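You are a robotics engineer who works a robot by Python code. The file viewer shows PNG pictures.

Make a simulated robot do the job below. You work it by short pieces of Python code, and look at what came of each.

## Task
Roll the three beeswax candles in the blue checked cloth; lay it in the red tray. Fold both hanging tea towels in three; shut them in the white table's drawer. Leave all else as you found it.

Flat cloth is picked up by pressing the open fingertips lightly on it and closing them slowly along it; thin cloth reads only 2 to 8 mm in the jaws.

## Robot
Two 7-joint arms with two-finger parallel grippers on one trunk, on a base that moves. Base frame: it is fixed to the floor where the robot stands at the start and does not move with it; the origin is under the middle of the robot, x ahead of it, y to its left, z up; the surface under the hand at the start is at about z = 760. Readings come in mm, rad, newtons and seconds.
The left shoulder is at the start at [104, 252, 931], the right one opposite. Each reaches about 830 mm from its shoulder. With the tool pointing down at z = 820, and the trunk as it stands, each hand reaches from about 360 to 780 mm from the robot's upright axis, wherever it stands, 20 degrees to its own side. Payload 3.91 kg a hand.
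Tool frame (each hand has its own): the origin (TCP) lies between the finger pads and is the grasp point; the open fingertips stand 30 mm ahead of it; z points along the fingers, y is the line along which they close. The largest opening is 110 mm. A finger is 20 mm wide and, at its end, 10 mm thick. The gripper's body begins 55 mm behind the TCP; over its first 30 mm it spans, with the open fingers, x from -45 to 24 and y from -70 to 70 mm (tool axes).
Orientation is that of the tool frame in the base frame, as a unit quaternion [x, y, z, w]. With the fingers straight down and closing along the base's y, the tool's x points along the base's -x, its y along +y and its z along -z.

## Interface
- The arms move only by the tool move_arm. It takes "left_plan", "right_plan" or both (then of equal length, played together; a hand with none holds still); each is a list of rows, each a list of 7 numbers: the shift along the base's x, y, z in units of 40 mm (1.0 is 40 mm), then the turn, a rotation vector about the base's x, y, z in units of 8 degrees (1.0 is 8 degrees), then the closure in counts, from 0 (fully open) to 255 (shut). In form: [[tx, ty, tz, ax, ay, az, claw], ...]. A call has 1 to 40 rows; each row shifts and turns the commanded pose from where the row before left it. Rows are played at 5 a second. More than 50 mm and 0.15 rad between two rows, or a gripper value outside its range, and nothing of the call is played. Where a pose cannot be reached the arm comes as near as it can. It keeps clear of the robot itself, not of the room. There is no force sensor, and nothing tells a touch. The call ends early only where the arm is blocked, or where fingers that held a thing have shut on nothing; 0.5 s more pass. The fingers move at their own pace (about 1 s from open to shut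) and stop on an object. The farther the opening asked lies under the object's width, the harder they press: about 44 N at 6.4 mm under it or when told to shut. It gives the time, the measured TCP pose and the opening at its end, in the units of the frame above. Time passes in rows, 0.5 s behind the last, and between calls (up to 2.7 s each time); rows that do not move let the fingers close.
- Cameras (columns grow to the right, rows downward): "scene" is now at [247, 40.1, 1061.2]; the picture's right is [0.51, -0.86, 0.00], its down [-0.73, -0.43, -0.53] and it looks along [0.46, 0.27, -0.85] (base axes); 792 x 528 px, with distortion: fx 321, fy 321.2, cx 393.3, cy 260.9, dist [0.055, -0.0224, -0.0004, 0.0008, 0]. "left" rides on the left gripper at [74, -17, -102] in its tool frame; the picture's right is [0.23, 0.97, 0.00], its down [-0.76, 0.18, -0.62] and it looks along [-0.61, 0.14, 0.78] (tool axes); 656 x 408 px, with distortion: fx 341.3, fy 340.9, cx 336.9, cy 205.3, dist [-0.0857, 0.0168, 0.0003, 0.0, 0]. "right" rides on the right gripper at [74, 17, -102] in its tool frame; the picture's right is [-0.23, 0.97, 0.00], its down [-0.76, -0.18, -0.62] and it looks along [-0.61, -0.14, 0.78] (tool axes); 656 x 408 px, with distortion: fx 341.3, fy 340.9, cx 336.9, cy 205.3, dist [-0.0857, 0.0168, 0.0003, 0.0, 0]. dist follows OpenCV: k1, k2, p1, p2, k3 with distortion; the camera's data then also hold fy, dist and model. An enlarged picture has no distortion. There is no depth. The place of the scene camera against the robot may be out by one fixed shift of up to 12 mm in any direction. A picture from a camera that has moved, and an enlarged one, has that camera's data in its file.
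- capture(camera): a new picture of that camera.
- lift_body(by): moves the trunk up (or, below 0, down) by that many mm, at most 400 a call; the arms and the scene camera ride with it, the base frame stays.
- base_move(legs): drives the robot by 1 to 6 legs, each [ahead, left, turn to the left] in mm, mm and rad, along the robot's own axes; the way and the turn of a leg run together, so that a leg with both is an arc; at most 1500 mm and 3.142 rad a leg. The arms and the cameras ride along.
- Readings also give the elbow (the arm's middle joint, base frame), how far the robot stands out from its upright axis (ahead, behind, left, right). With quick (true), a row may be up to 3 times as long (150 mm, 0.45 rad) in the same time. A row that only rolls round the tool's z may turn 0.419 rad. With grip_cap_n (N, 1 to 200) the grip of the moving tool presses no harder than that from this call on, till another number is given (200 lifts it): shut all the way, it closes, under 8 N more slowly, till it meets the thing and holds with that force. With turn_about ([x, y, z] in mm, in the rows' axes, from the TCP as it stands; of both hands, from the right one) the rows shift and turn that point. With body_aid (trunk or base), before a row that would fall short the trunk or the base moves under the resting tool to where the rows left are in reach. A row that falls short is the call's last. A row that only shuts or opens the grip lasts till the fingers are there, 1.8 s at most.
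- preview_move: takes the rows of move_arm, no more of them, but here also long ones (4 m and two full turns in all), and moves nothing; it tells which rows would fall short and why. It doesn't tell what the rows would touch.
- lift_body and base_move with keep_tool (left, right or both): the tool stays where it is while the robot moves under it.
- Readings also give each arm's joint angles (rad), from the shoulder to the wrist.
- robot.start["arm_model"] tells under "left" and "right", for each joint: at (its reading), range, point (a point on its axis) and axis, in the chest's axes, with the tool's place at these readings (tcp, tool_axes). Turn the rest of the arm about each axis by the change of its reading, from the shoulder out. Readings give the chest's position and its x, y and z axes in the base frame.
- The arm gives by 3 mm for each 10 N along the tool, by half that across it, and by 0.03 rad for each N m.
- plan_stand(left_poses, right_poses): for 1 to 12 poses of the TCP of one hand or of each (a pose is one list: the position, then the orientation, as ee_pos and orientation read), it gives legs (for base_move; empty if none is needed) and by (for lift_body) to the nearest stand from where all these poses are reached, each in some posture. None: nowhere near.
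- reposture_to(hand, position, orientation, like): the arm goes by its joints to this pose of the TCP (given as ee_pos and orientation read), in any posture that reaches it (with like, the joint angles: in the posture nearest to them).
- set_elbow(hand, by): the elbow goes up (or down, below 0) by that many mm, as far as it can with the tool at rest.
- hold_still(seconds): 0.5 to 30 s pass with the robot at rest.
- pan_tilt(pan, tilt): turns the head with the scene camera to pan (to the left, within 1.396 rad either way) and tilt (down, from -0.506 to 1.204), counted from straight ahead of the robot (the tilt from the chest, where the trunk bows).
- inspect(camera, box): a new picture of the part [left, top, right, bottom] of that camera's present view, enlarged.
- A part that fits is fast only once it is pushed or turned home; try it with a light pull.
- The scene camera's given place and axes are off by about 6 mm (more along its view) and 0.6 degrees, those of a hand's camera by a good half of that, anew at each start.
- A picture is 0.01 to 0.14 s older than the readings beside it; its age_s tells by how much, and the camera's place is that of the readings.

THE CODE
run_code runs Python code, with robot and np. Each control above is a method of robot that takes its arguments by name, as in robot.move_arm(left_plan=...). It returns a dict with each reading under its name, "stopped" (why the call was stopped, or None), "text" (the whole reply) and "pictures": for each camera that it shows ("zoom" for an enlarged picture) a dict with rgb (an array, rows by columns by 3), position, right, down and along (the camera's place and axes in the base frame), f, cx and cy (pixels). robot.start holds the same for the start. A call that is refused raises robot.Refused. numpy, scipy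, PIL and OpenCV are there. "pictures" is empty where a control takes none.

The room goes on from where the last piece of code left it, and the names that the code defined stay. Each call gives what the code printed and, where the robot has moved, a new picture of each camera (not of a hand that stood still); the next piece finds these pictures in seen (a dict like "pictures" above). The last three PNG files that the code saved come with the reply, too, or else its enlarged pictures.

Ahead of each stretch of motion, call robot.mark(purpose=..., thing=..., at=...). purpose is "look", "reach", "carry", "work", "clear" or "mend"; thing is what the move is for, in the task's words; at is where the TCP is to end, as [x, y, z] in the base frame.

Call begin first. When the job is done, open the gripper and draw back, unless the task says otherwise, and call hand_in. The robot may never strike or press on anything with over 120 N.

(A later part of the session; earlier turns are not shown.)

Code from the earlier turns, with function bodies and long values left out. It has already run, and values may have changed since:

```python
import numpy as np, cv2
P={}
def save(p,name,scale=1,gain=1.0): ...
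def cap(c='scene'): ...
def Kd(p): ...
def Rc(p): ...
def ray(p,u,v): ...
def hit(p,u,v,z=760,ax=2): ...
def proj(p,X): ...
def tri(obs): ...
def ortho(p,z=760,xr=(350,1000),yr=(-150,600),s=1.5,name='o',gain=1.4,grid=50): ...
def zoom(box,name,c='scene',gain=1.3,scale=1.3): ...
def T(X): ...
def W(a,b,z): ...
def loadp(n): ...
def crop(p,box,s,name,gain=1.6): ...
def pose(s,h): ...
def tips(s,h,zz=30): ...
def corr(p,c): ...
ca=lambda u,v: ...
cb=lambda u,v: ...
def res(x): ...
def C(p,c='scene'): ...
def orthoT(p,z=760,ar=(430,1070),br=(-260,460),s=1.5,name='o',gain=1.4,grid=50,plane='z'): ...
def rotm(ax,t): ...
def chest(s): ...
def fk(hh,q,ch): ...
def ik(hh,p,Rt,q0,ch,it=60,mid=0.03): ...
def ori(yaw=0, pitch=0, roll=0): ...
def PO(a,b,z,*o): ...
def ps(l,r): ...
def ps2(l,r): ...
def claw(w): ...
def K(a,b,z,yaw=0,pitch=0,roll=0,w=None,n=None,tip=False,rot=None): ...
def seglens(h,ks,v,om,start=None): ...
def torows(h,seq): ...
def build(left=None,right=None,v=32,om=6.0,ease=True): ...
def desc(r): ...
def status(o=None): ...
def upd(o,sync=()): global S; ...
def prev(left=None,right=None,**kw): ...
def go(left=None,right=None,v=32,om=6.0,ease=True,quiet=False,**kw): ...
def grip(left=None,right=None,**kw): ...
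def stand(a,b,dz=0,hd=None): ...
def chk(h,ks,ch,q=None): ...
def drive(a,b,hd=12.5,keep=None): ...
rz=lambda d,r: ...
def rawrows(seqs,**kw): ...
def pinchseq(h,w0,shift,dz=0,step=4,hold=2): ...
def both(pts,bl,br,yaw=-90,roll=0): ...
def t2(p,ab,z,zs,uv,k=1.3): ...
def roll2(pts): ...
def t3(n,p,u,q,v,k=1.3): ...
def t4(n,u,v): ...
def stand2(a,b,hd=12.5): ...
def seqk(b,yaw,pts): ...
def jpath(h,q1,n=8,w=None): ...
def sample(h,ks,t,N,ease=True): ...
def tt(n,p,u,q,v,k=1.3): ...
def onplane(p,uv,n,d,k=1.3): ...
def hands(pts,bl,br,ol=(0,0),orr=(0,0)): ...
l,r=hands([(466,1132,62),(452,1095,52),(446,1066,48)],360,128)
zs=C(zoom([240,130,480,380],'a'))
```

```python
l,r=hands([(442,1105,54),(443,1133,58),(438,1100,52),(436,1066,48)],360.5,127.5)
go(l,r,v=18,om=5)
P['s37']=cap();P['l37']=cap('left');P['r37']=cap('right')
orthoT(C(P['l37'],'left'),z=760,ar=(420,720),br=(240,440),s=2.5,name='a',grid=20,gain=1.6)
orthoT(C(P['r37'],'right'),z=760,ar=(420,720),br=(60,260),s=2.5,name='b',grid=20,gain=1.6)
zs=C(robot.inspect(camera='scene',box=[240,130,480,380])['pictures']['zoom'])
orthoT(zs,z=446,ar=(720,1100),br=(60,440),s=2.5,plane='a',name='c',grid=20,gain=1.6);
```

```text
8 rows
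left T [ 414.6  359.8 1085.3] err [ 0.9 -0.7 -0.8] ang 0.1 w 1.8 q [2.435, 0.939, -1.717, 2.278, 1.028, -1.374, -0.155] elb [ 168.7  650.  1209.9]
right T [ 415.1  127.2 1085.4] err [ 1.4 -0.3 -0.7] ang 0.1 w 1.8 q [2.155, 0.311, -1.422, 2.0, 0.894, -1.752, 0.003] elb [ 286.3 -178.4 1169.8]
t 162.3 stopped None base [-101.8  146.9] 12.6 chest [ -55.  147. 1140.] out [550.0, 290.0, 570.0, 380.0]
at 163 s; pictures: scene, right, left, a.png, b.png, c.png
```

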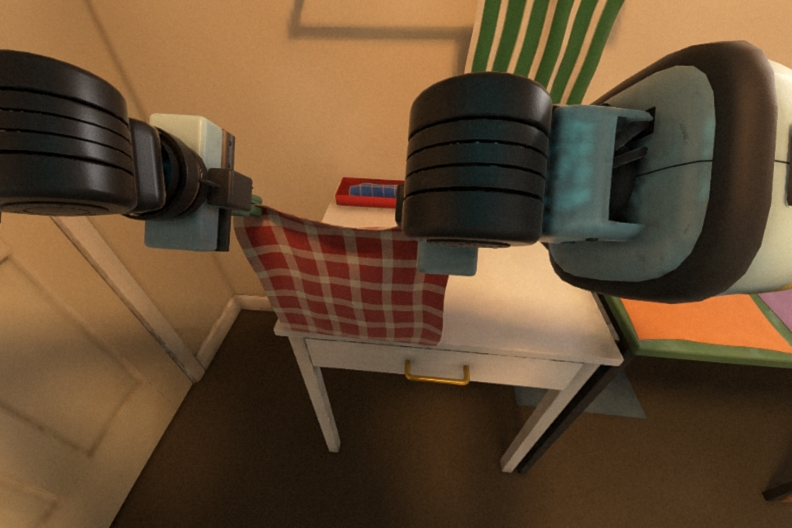

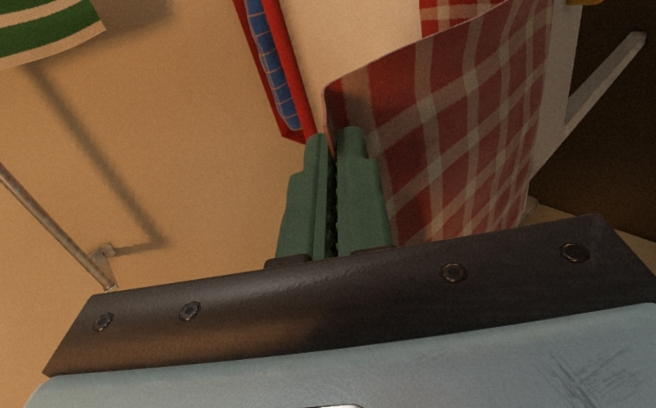

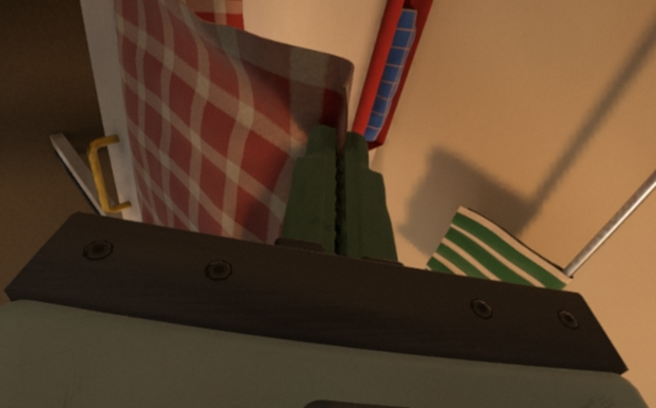

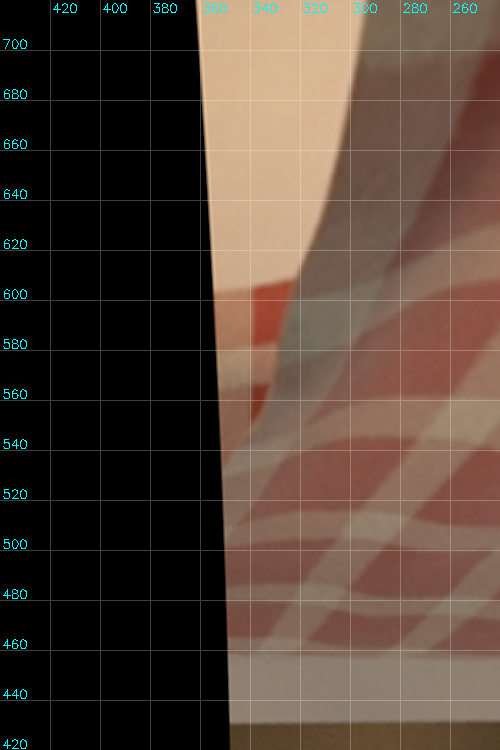

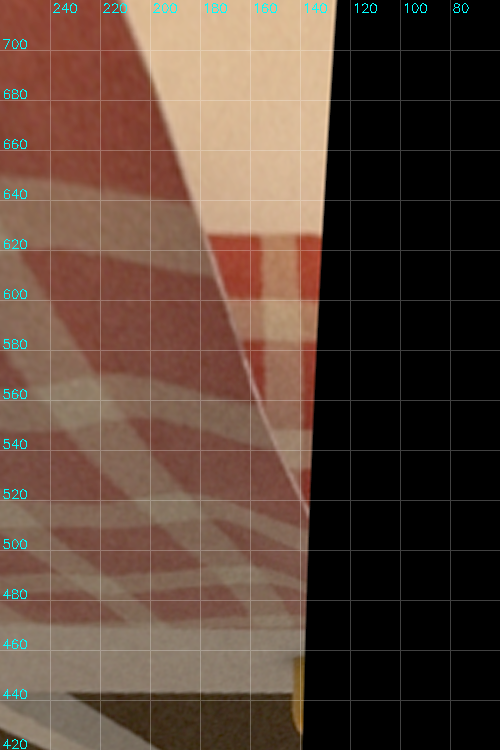

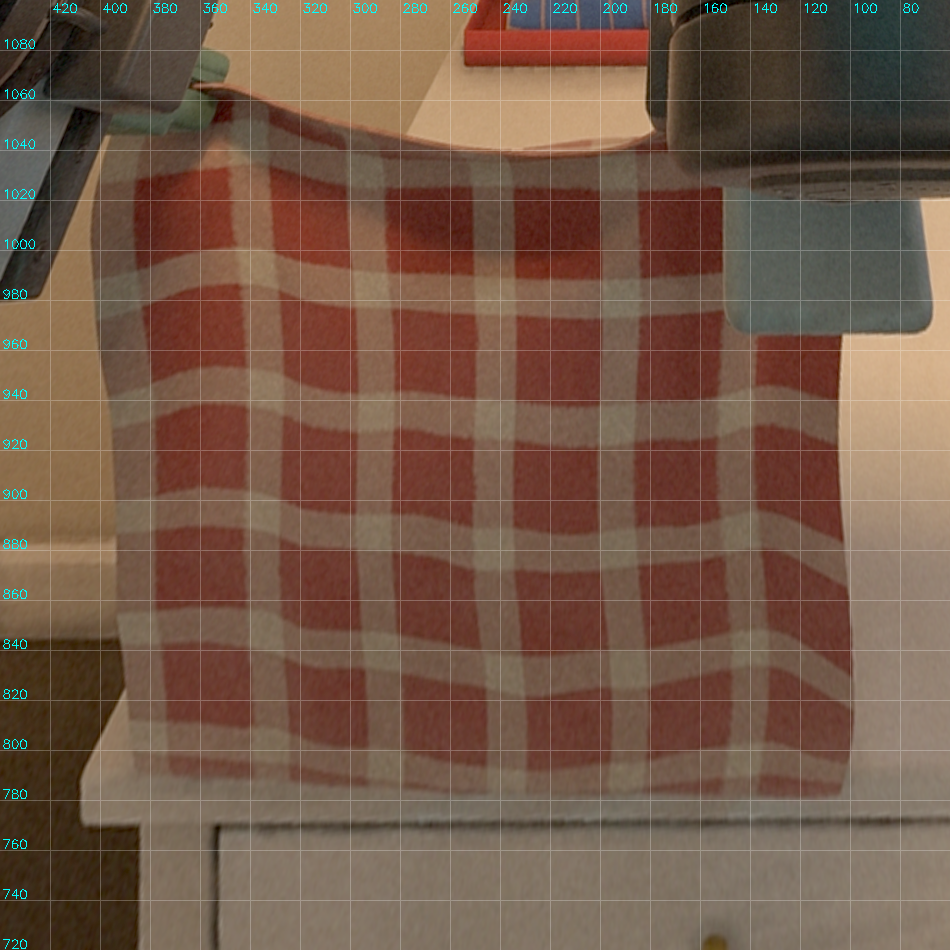

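```python
robot.mark(purpose='work',thing='fold the red tea towel in three: lay the middle third',at=list(W(576,128,925)))
l,r=hands([(445,1047,47),(464,1033,46),(530,968,44),(596,903,42)],360.5,127.5)
go(l,r,v=17,om=5)
P['s38']=cap();P['l38']=cap('left');P['r38']=cap('right')
zs=C(zoom([260,220,480,370],'a'))
orthoT(zs,z=762,ar=(400,680),br=(60,440),s=2.6,name='b',grid=20,gain=1.6);
```

```text
14 rows
left T [577.1 360.2 924.4] err [ 1.2 -0.3 -0.9] ang 0.2 w 1.8 q [2.101, 0.656, -1.852, 1.583, 0.904, -0.953, -0.339] elb [ 243.9  579.1 1139. ]
right T [577.3 128.4 924.6] err [ 1.3  0.9 -0.7] ang 0.3 w 1.8 q [1.906, 0.182, -1.562, 1.306, 0.752, -1.241, -0.305] elb [ 291.8 -135.2 1086.1]
t 166.2 stopped None base [-101.8  146.9] 12.6 chest [ -55.1  147.1 1140.9] out [710.0, 290.0, 510.0, 350.0]
at 167 s; pictures: scene, right, left, a.png, b.png
```

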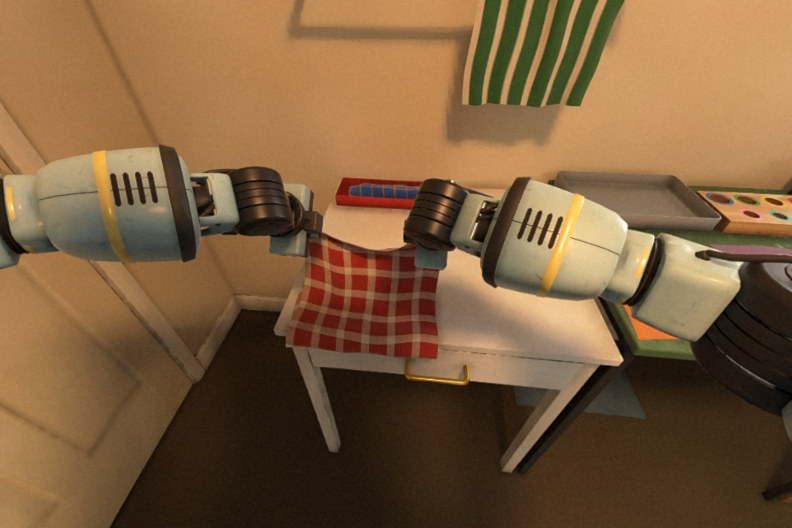

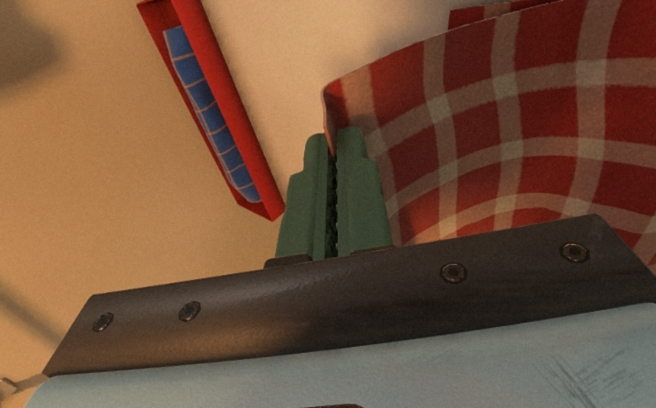

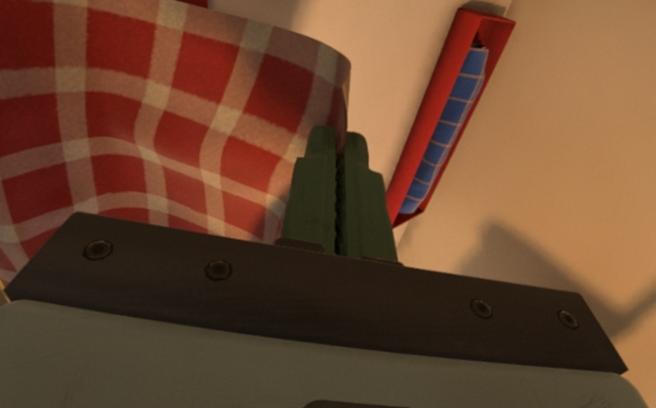

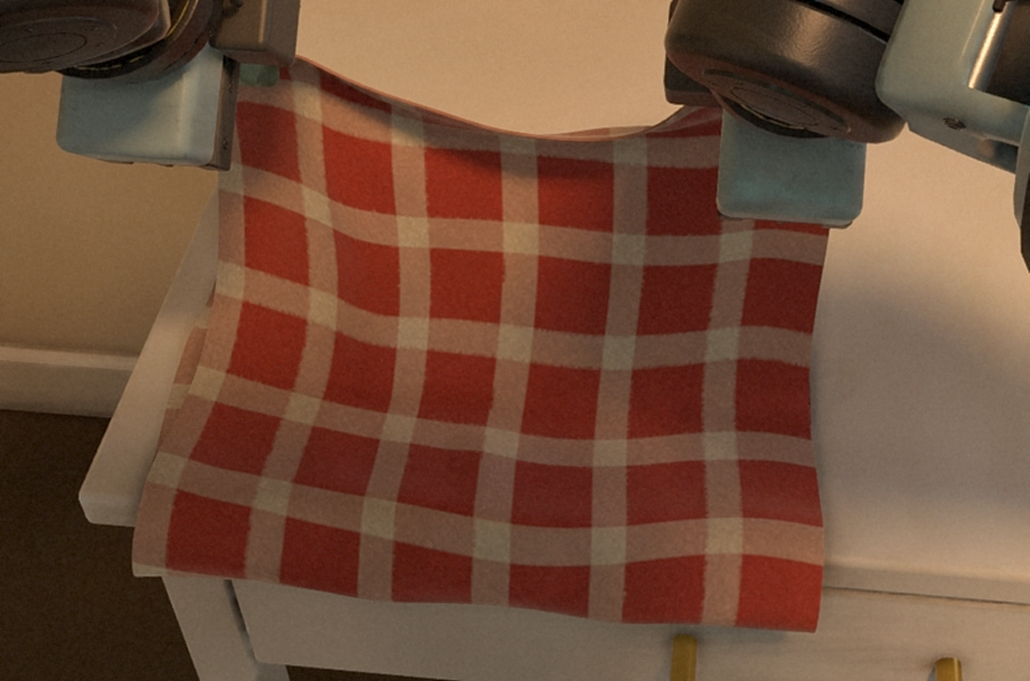

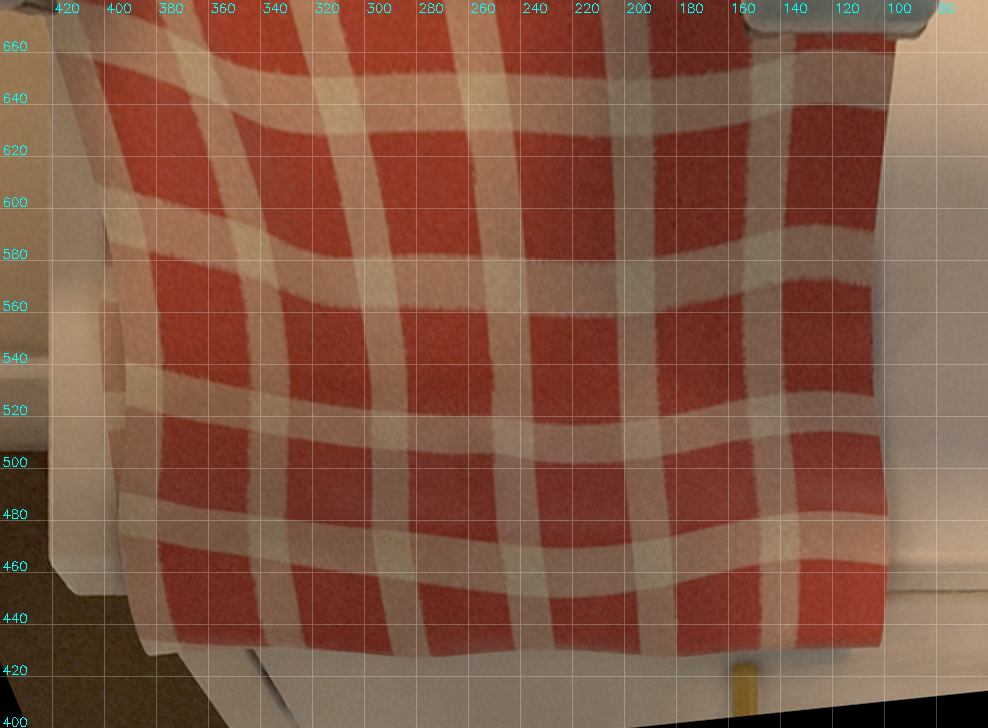

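```python
l,r=hands([(640,920,44)],360.5,127.5)
go(l,r,v=12,om=5)
P['s39']=cap();P['l39']=cap('left');P['r39']=cap('right')
zs=C(zoom([260,220,480,370],'a'))
orthoT(zs,z=762,ar=(400,680),br=(60,440),s=2.6,name='b',grid=20,gain=1.6);
```

```text
4 rows
left T [620.5 360.3 941. ] err [ 1.3 -0.2 -0.6] ang 0.1 w 1.8 q [2.096, 0.576, -1.82, 1.391, 0.962, -0.899, -0.456] elb [ 257.1  555.3 1139.1]
right T [620.2 128.  941.6] err [1.  0.5 0. ] ang 0.1 w 1.8 q [1.925, 0.11, -1.534, 1.096, 0.766, -1.15, -0.419] elb [ 293.9 -111.1 1093.1]
t 167.9 stopped None base [-101.8  146.9] 12.6 chest [ -55.3  147.1 1140.9] out [750.0, 290.0, 480.0, 330.0]
at 168 s; pictures: scene, right, left, a.png, b.png
```

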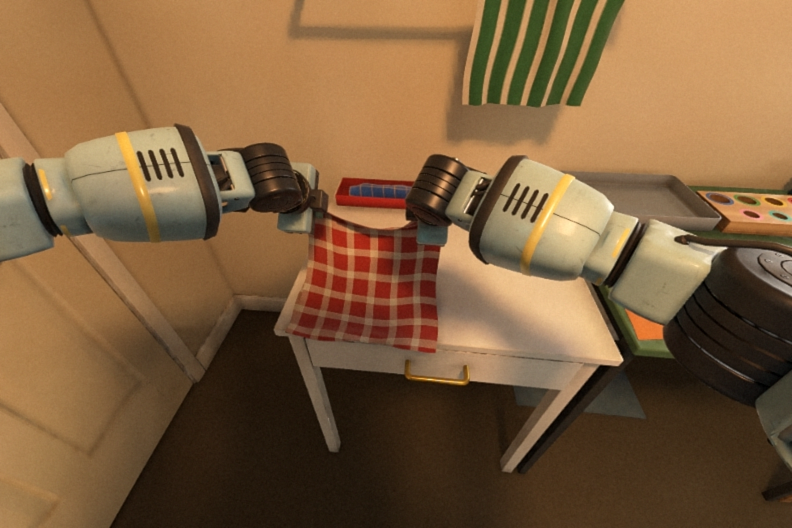

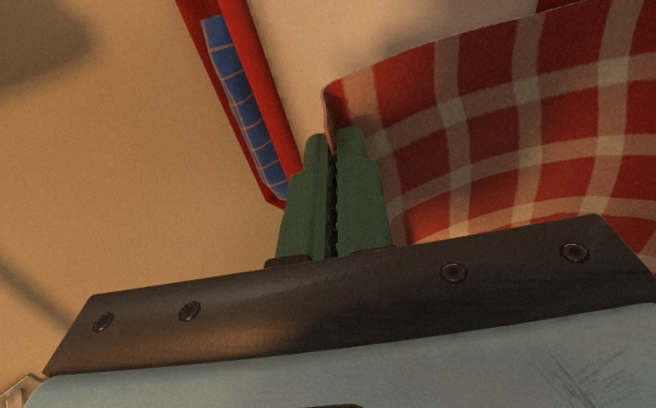

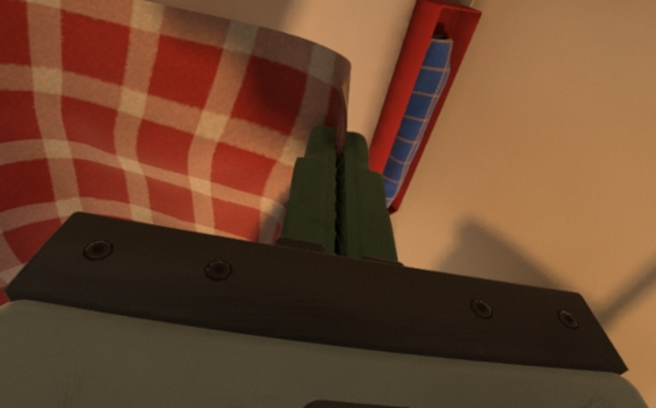

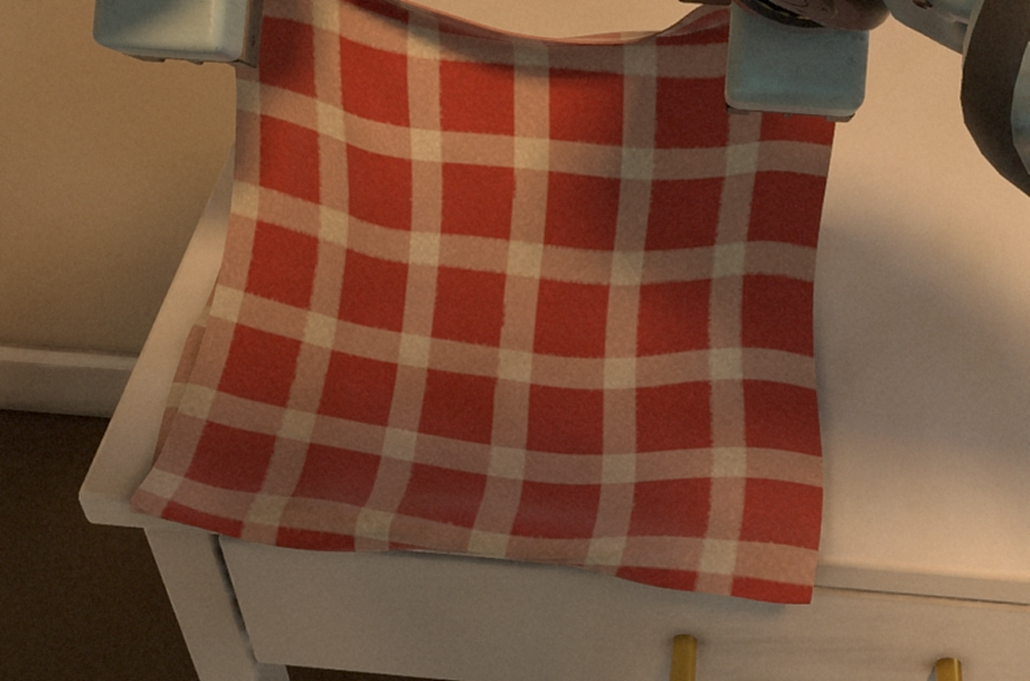

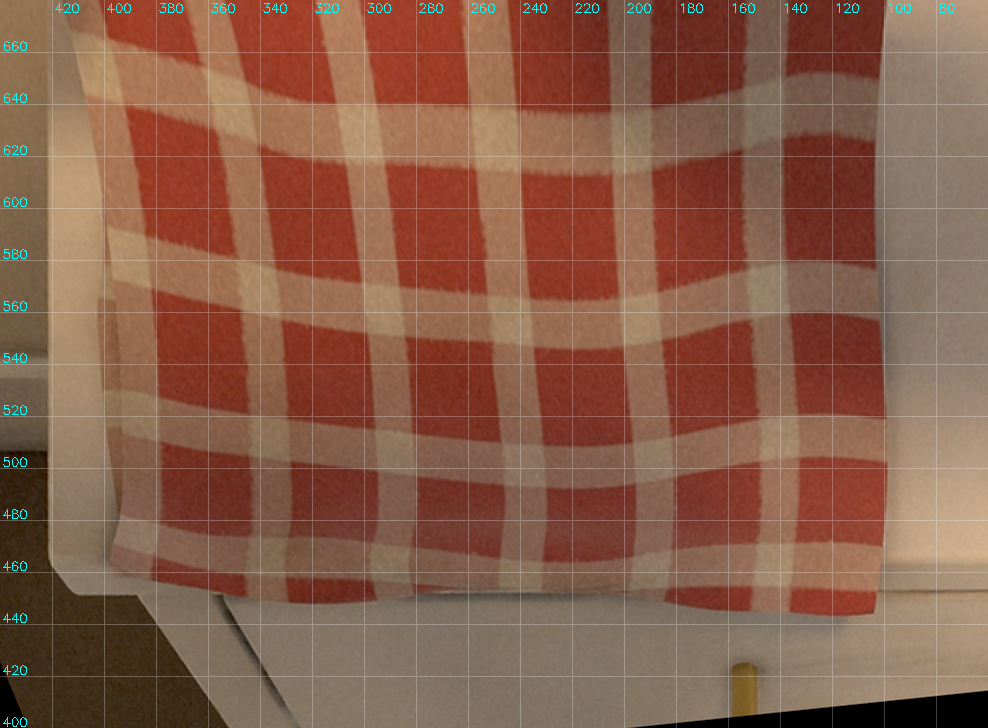

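```python
robot.mark(purpose='work',thing='fold the red tea towel in three: lay the last third',at=list(W(446,128,792)))
l,r=hands([(606,890,44),(570,856,48),(520,815,56),(484,788,62)],360.5,127.5)
go(l,r,v=16,om=5)
P['s40']=cap();P['l40']=cap('left');P['r40']=cap('right')
zs=C(zoom([260,220,480,370],'a'))
save(P['l40'],'b',1.5,1.4);save(P['r40'],'c',1.5,1.4)
```

```text
14 rows
left T [458.6 360.4 802.2] err [ 1.1 -0.1  0.1] ang 0.1 w 1.8 q [1.688, 0.798, -1.913, 1.955, -0.126, -1.159, 0.288] elb [ 196.2  617.1 1033.1]
right T [458.2 127.9 802. ] err [ 0.7  0.4 -0.1] ang 0.2 w 1.8 q [1.627, 0.26, -1.829, 1.696, 0.002, -1.428, 0.253] elb [ 259.9 -163.   989.9]
t 171.7 stopped None base [-101.8  146.9] 12.6 chest [ -55.1  147.  1140.4] out [600.0, 290.0, 540.0, 370.0]
at 172 s; pictures: scene, right, left, a.png, b.png, c.png
```

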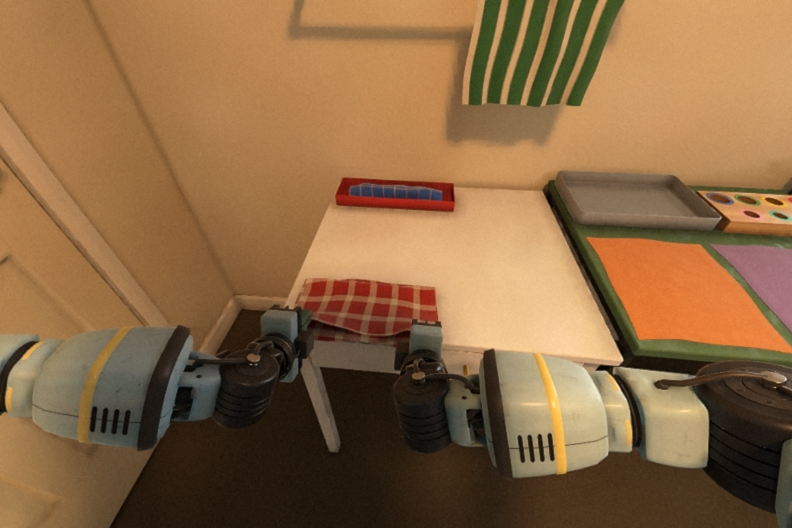

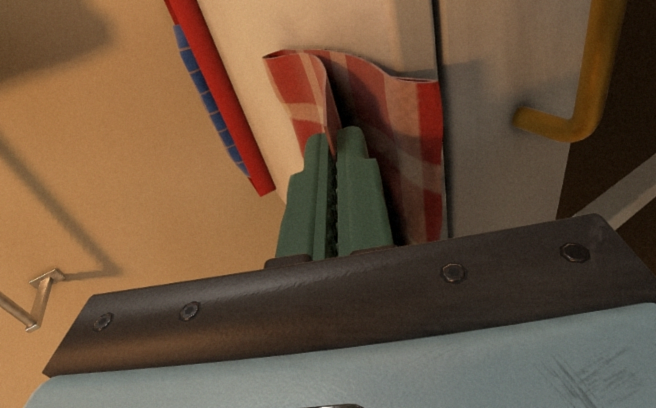

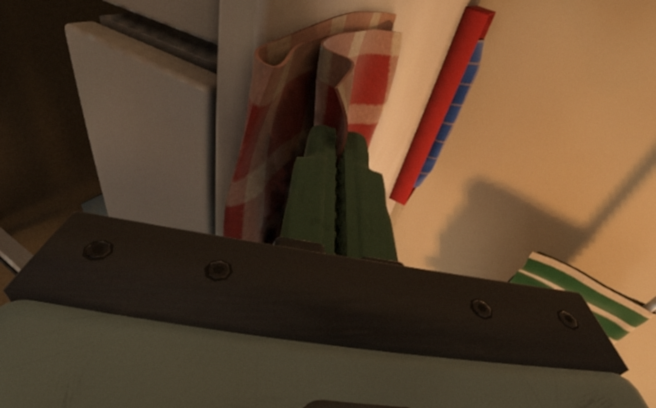

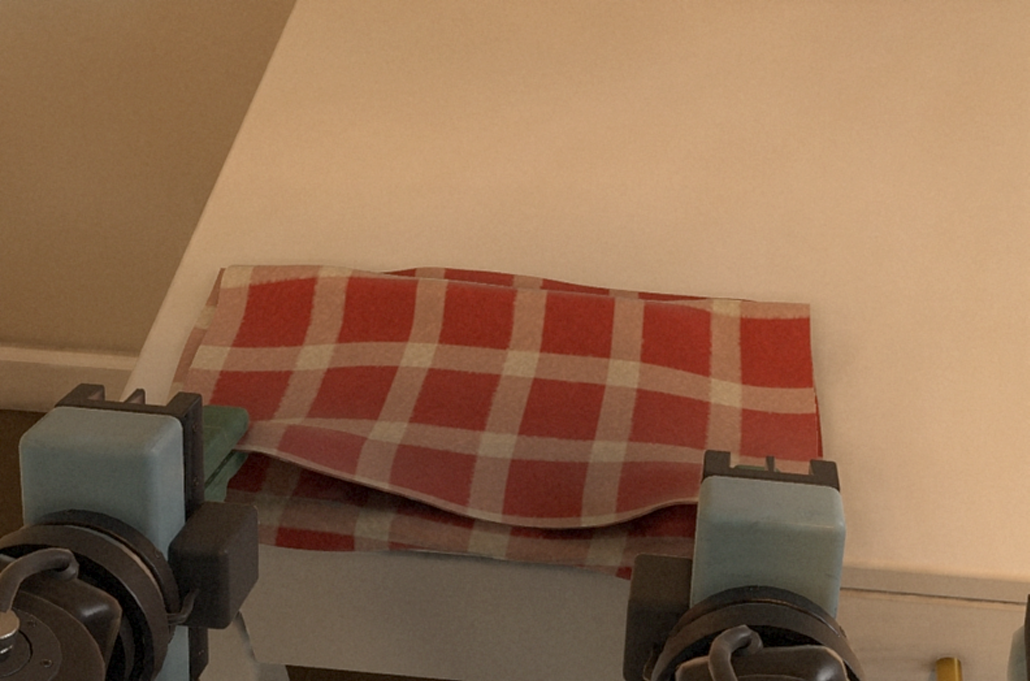

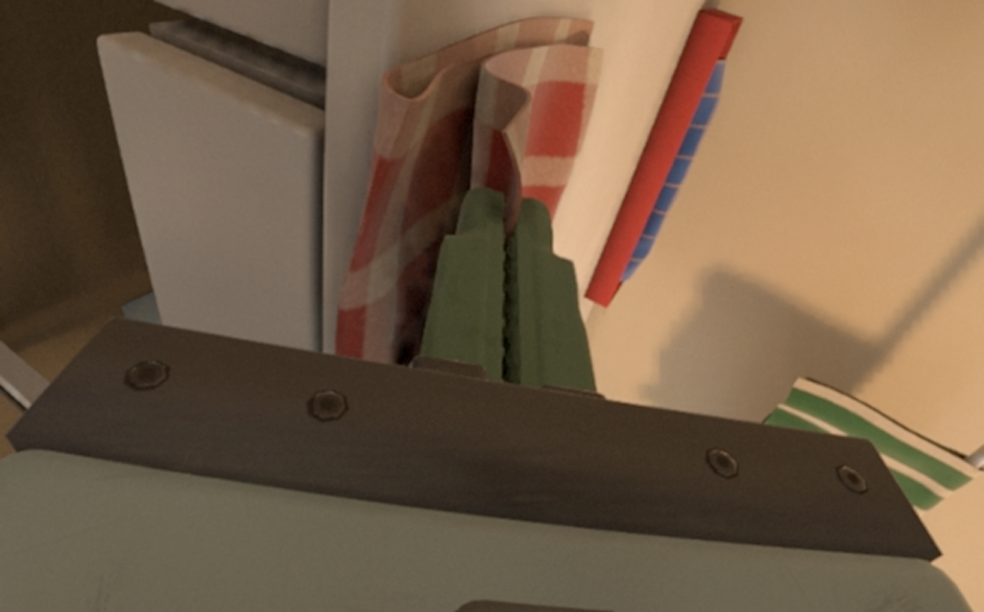

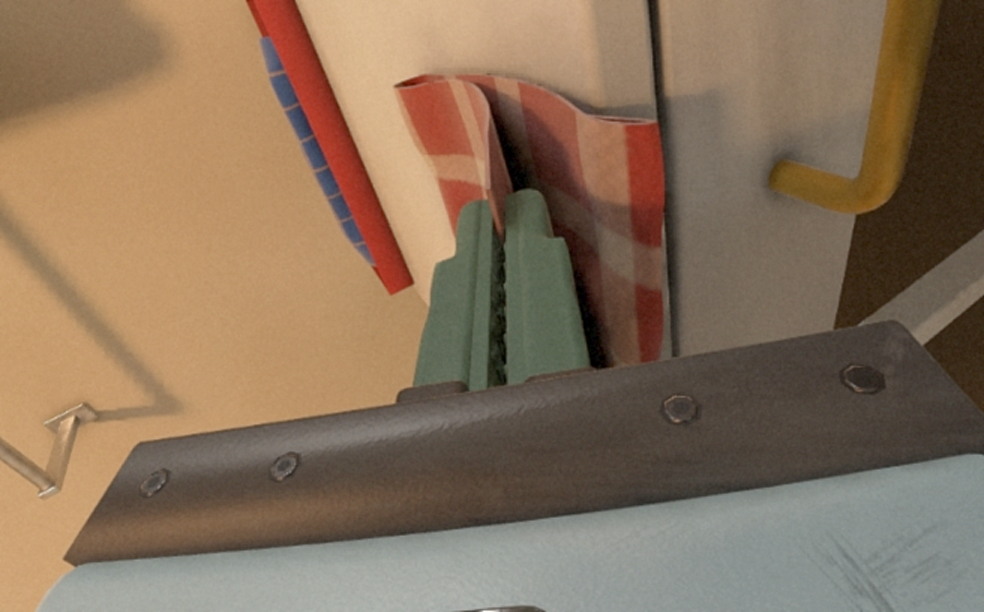

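```python
import inspect as _i
status()
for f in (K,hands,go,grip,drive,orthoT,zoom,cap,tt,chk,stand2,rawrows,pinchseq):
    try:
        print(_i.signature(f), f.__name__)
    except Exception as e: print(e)
p=cap('scene'); save(p['rgb'],'s.png') if False else None
from PIL import Image
Image.fromarray(p['rgb']).resize((1188,792)).save('s.png')
l=cap('left'); r=cap('right')
Image.fromarray(np.hstack([l['rgb'],r['rgb']])).save('lr.png')
```

```text
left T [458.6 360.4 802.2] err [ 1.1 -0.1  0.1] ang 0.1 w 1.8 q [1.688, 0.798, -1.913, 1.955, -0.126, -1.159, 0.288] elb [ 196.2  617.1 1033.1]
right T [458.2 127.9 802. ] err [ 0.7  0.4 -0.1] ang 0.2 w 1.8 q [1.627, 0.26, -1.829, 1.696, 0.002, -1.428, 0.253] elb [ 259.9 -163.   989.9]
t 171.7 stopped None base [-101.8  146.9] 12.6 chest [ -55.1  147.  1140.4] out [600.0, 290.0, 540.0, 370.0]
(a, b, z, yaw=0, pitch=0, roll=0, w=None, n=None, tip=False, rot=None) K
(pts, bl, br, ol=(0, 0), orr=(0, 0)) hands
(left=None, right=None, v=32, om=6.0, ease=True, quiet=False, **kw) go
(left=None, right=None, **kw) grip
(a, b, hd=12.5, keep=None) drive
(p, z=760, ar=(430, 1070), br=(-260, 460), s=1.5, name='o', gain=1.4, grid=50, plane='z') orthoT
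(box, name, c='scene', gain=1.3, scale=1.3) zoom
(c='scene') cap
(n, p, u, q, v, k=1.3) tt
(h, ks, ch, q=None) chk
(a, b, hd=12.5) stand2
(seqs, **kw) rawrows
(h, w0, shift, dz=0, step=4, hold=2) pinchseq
at 172 s; pictures: s.png, lr.png
```

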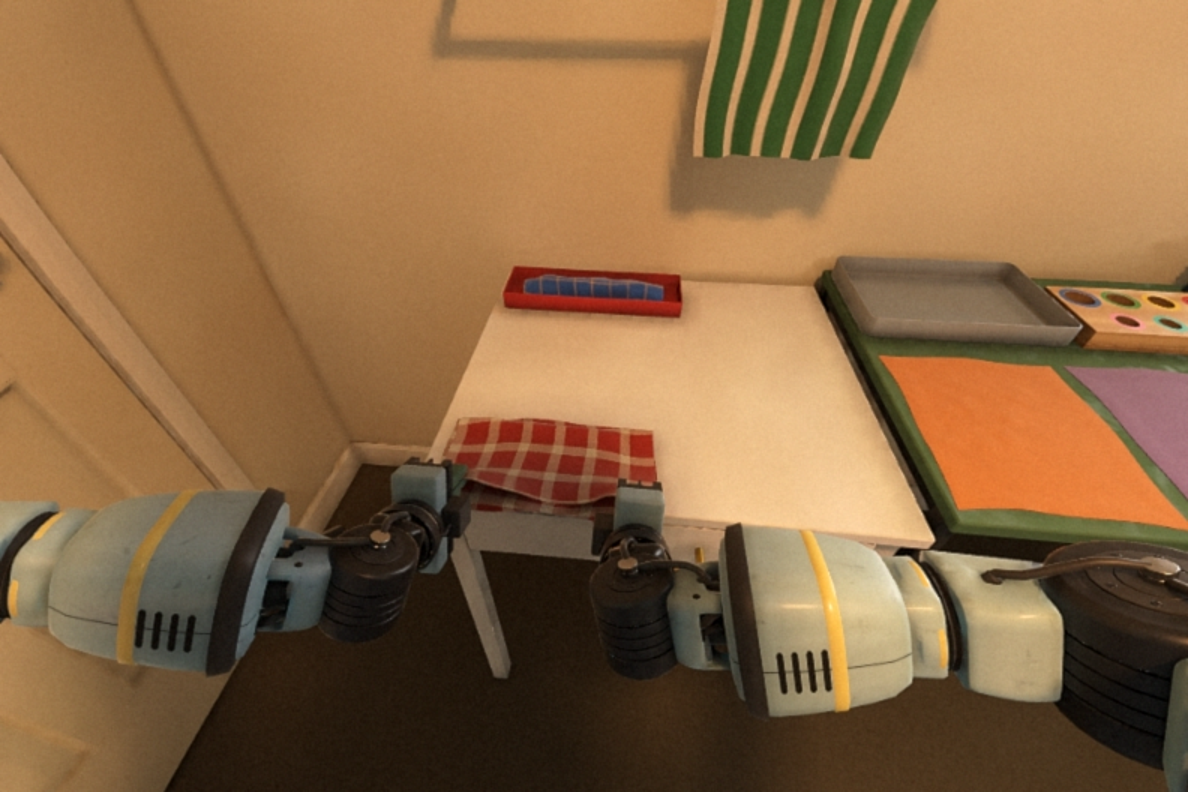

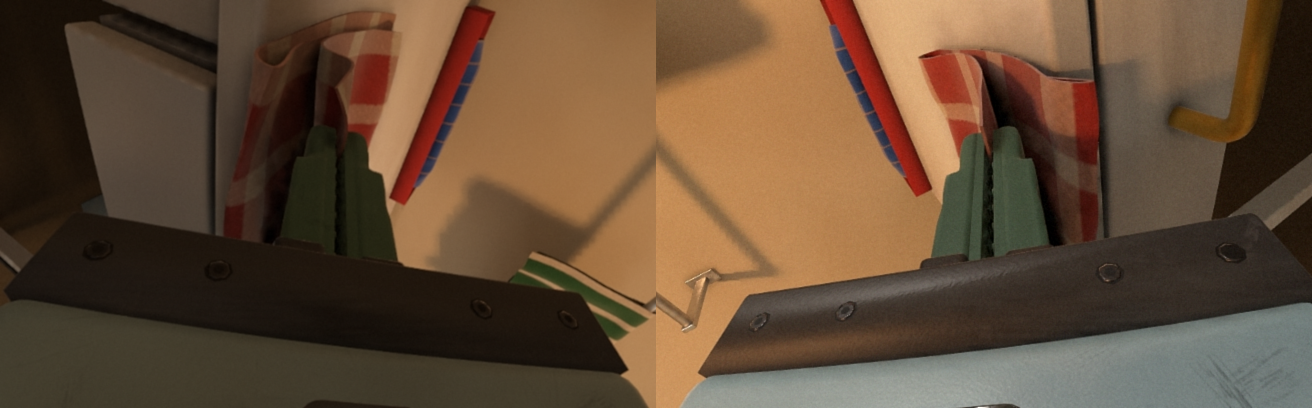

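```python
robot.mark(purpose='work',thing='red tea towel',at=list(W(443,244,790)))
l,r=hands([(470,777,65)],360.5,127.5)
go(l,r,v=18)
p=cap('scene'); orthoT(p,z=768,ar=(400,700),br=(50,450),s=2.5,name='o')
l=cap('left'); r=cap('right')
Image.fromarray(np.hstack([l['rgb'],r['rgb']])).save('lr.png')
```

```text
2 rows
left T [443.6 360.1 789.3] err [ 0.8 -0.4 -0.4] ang 0.1 w 1.8 q [1.623, 0.799, -1.922, 1.962, -0.255, -1.201, 0.346] elb [ 189.3  617.7 1017.9]
right T [443.9 127.6 789.5] err [ 1.1  0.1 -0.2] ang 0.1 w 1.8 q [1.588, 0.253, -1.864, 1.703, -0.096, -1.468, 0.295] elb [ 254.1 -160.6  978. ]
t 172.7 stopped None base [-101.8  146.9] 12.6 chest [ -55.1  147.1 1140.4] out [580.0, 290.0, 540.0, 370.0]
at 173 s; pictures: scene, right, left, o.png, lr.png
```

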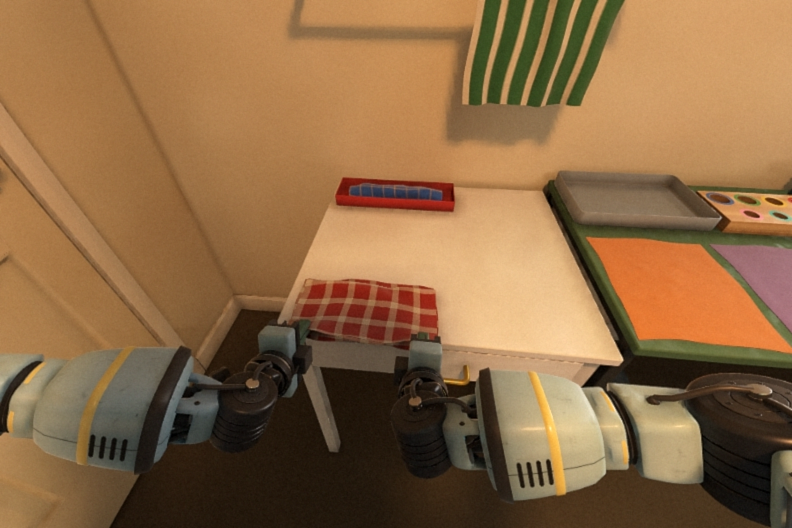

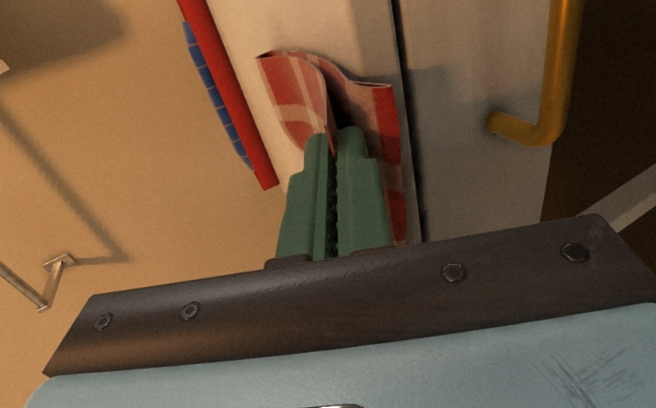

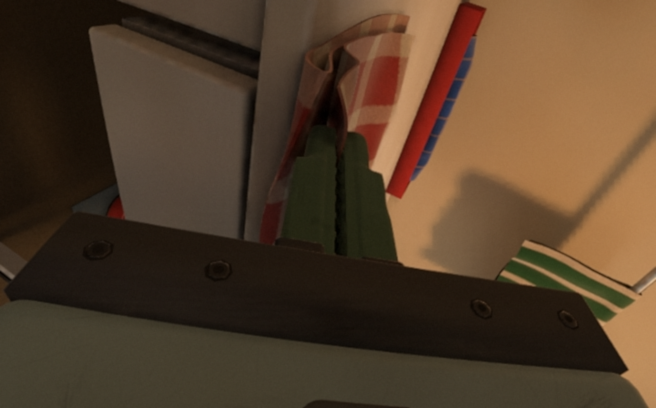

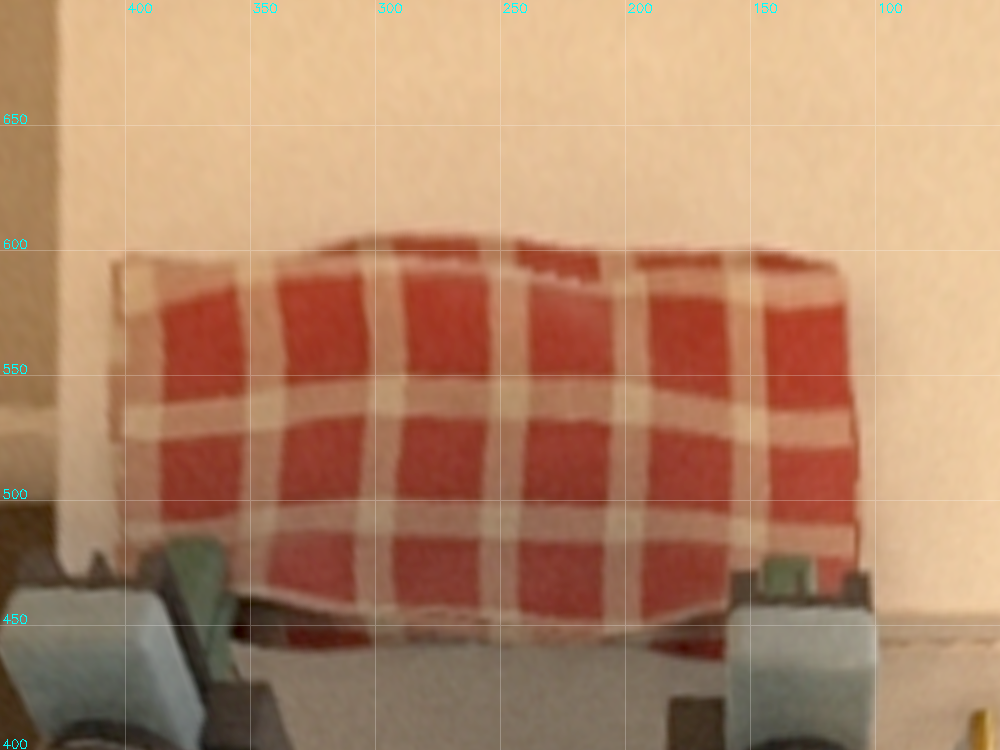

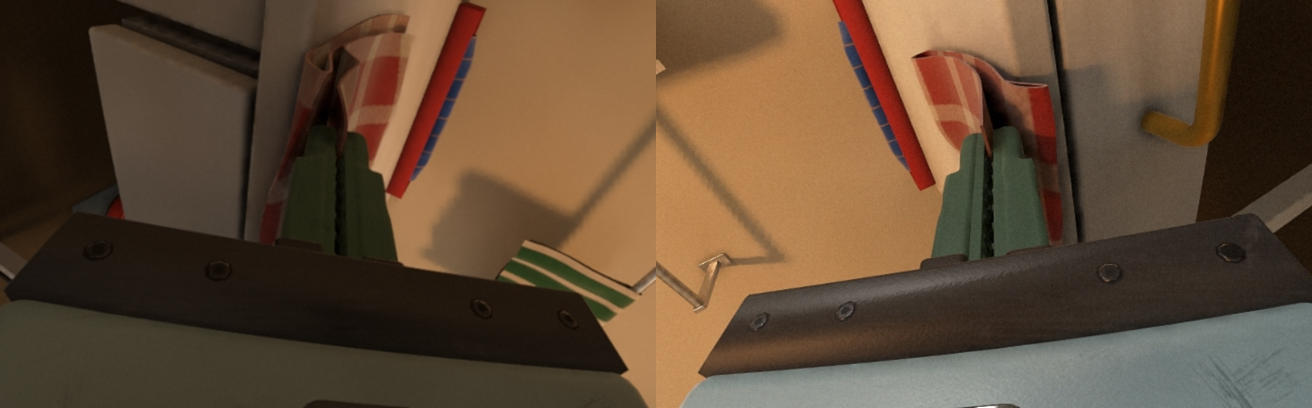

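```python
P['g0']=cap('scene')
zoom([440,0,660,146],'z')
ch=stand2(285,35)
l,r=hands([(885,1017,125),(924,1045,130),(944,1054,130),(944,1071,130),(913,1092,114),(880,1135,92)],52.5,-175.5)
print(chk('left',l,ch)); print(chk('right',r,ch))
l,r=hands([(438,793,66),(440,900,90),(490,1017,125)],360.5,127.5)
print(l[0])
```

```text
left [860.4  52.5 999.8] e 0.1 0.00 [ 1.65  0.25 -1.82  1.61 -1.03 -1.68  0.3 ] elb [652.9 338.3 995.2]
left [ 901.    52.5 1025.7] e 0.0 0.00 [ 1.66  0.22 -1.75  1.45 -1.09 -1.57  0.38] elb [ 656.8  328.4 1000.7]
left [ 921.    52.5 1034.7] e 0.0 0.00 [ 1.66  0.2  -1.69  1.39 -1.1  -1.5   0.4 ] elb [657.  323.9 999.8]
left [ 921.    52.5 1051.7] e 0.0 0.00 [ 1.66  0.22 -1.64  1.43 -1.11 -1.47  0.36] elb [ 657.   328.4 1001. ]
left [ 885.6   52.5 1079.8] e 0.0 0.00 [ 1.65  0.3  -1.5   1.79 -0.8  -1.46  0.01] elb [ 653.1  355.5 1003.8]
left [ 850.    52.5 1134. ] e 0.0 0.00 [ 1.71  0.26 -1.25  2.04 -0.27 -1.67 -0.35] elb [ 664.9  345.4 1030.1]
[ 1.712  0.265 -1.252  2.039 -0.273 -1.668 -0.347]
right [ 860.4 -175.5  999.8] e 0.1 0.00 [ 1.79  0.73 -2.01  1.87 -1.07 -1.65  0.57] elb [ 605.4 -420.4 1050.4]
right [ 901.  -175.5 1025.7] e 0.0 0.00 [ 1.78  0.69 -1.9   1.71 -1.11 -1.56  0.63] elb [ 613.3 -408.7 1047.5]
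right [ 921.  -175.5 1034.7] e 0.0 0.00 [ 1.76  0.68 -1.83  1.65 -1.12 -1.49  0.64] elb [ 615.  -404.6 1043.3]
right [ 921.  -175.5 1051.7] e 0.0 0.00 [ 1.75  0.7  -1.77  1.69 -1.12 -1.44  0.6 ] elb [ 611.1 -410.4 1044.1]
right [ 885.6 -175.5 1079.8] e 0.0 0.00 [ 1.8   0.85 -1.68  2.05 -0.77 -1.35  0.32] elb [ 584.9 -449.1 1067.8]
right [ 850.  -175.5 1134. ] e 0.0 0.00 [ 2.01  0.95 -1.53  2.32 -0.05 -1.37 -0.01] elb [ 570.1 -470.7 1121.7]
[ 2.007  0.947 -1.532  2.319 -0.047 -1.372 -0.013]
{'p': array([322.834, 440.823, 805.202]), 'r': Rotation.from_matrix(array([[-0.216,  0.397,  0.892],
                            [ 0.976,  0.088,  0.198],
                            [-0.   ,  0.914, -0.407]])), 'w': None, 'n': None}
at 173 s; pictures: z.png
```

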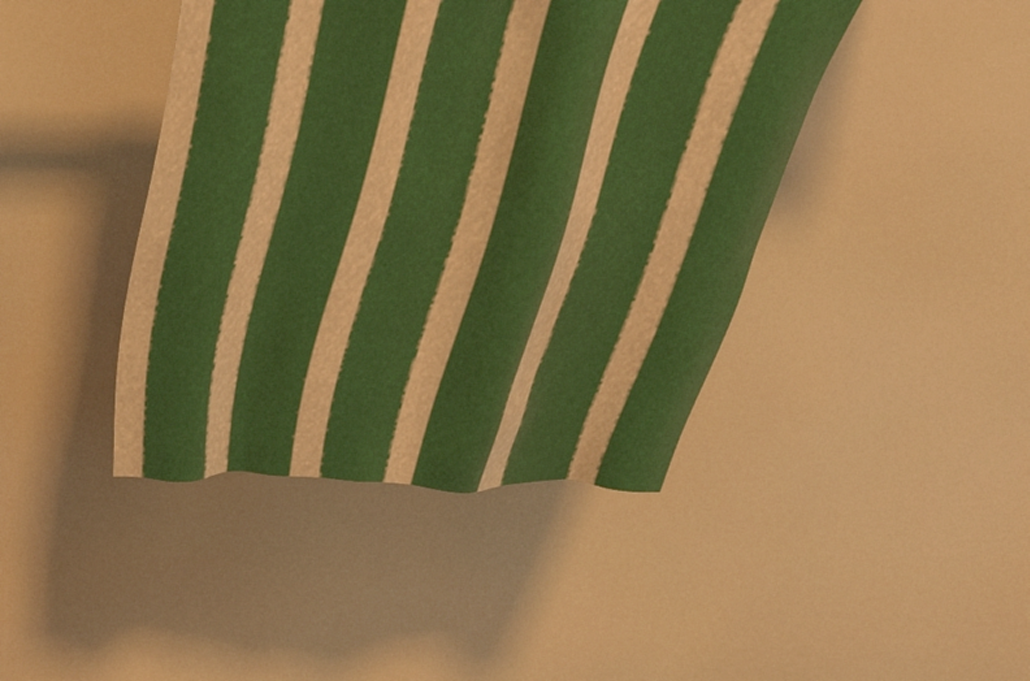

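```python
robot.mark(purpose='clear',thing='red tea towel',at=list(W(400,244,815)))
l,r=hands([(469,781,65,dict(w=16,n=3)),(440,790,67),(425,815,72,dict(w=24))],360.5,127.5)
go(l,r,v=16)
p=cap('scene'); orthoT(p,z=768,ar=(400,700),br=(50,450),s=2.5,name='o')
```

```text
7 rows
left T [397.8 360.4 824.1] err [ 1.4 -0.1 -0.2] ang 0.4 w 23.8 q [1.6, 0.867, -1.955, 2.155, -0.426, -1.379, 0.349] elb [ 171.7  634.8 1017.9]
right T [397.4 127.7 823.6] err [ 0.9  0.2 -0.7] ang 0.4 w 24.5 q [1.592, 0.264, -1.913, 1.89, -0.225, -1.681, 0.314] elb [ 253.3 -164.6  977. ]
t 174.6 stopped None base [-101.8  146.9] 12.6 chest [ -55.   147.1 1139.8] out [540.0, 290.0, 560.0, 370.0]
at 175 s; pictures: scene, right, left, o.png
```

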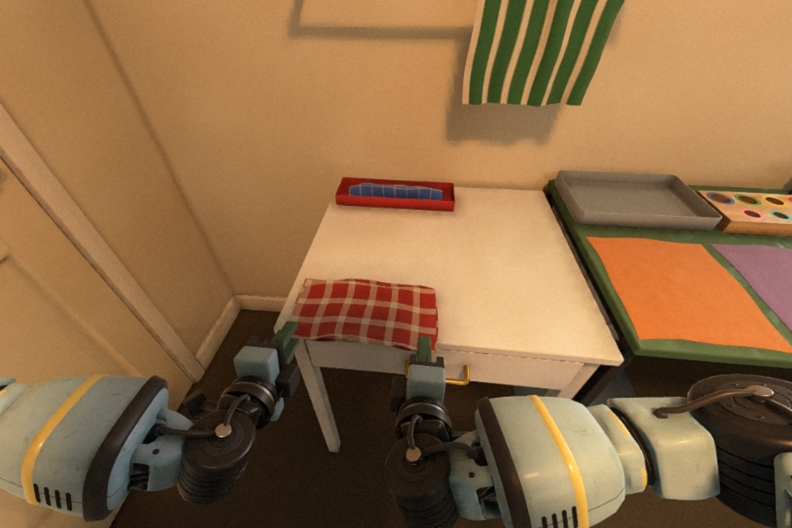

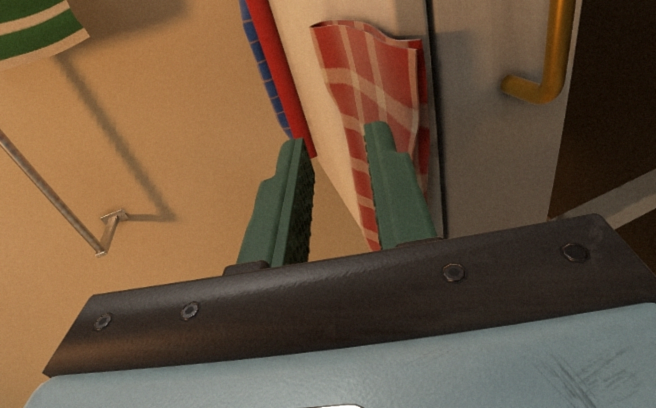

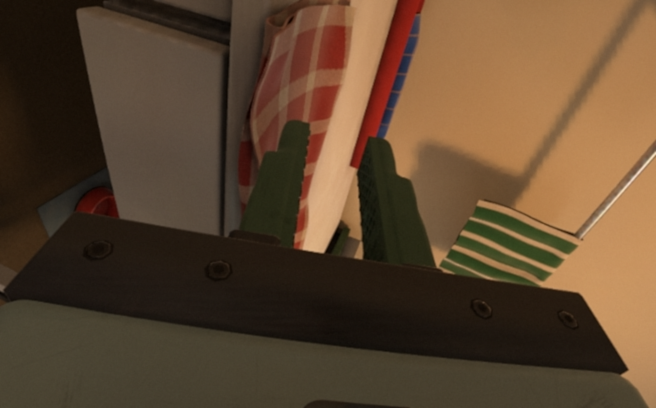

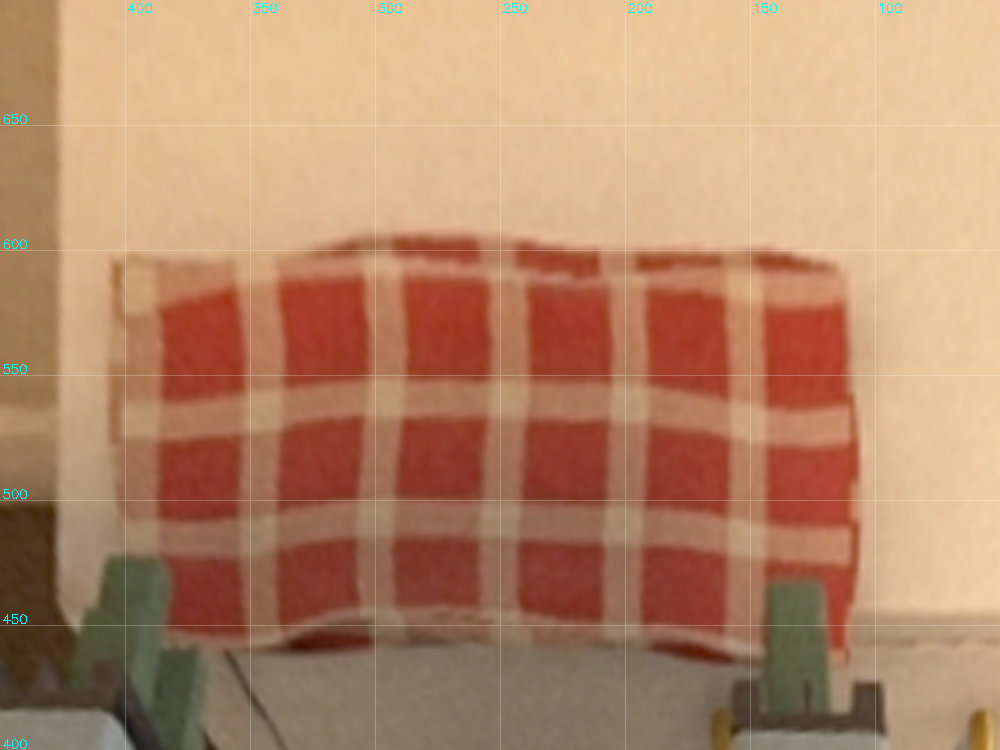

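```python
pl=cap('left')
zoom([20,140,170,260],'z1',c='left',gain=2.5)
zoom([520,330,792,528],'z2',gain=2.5)
for uv in [(95,200),(40,210),(105,172)]:
    for z in (0,100,200):
        try: print(uv,z,T(hit(pl,uv,z)))
        except Exception as e: print('err',e); break
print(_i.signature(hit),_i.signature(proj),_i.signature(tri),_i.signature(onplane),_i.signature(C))
```

```text
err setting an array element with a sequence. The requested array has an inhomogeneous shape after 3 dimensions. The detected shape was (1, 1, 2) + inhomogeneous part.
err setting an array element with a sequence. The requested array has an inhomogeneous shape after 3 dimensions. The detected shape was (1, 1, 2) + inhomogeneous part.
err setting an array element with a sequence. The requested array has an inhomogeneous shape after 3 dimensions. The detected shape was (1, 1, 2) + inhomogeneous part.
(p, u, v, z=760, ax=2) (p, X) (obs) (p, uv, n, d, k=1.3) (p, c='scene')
at 175 s; pictures: z1.png, z2.png
```

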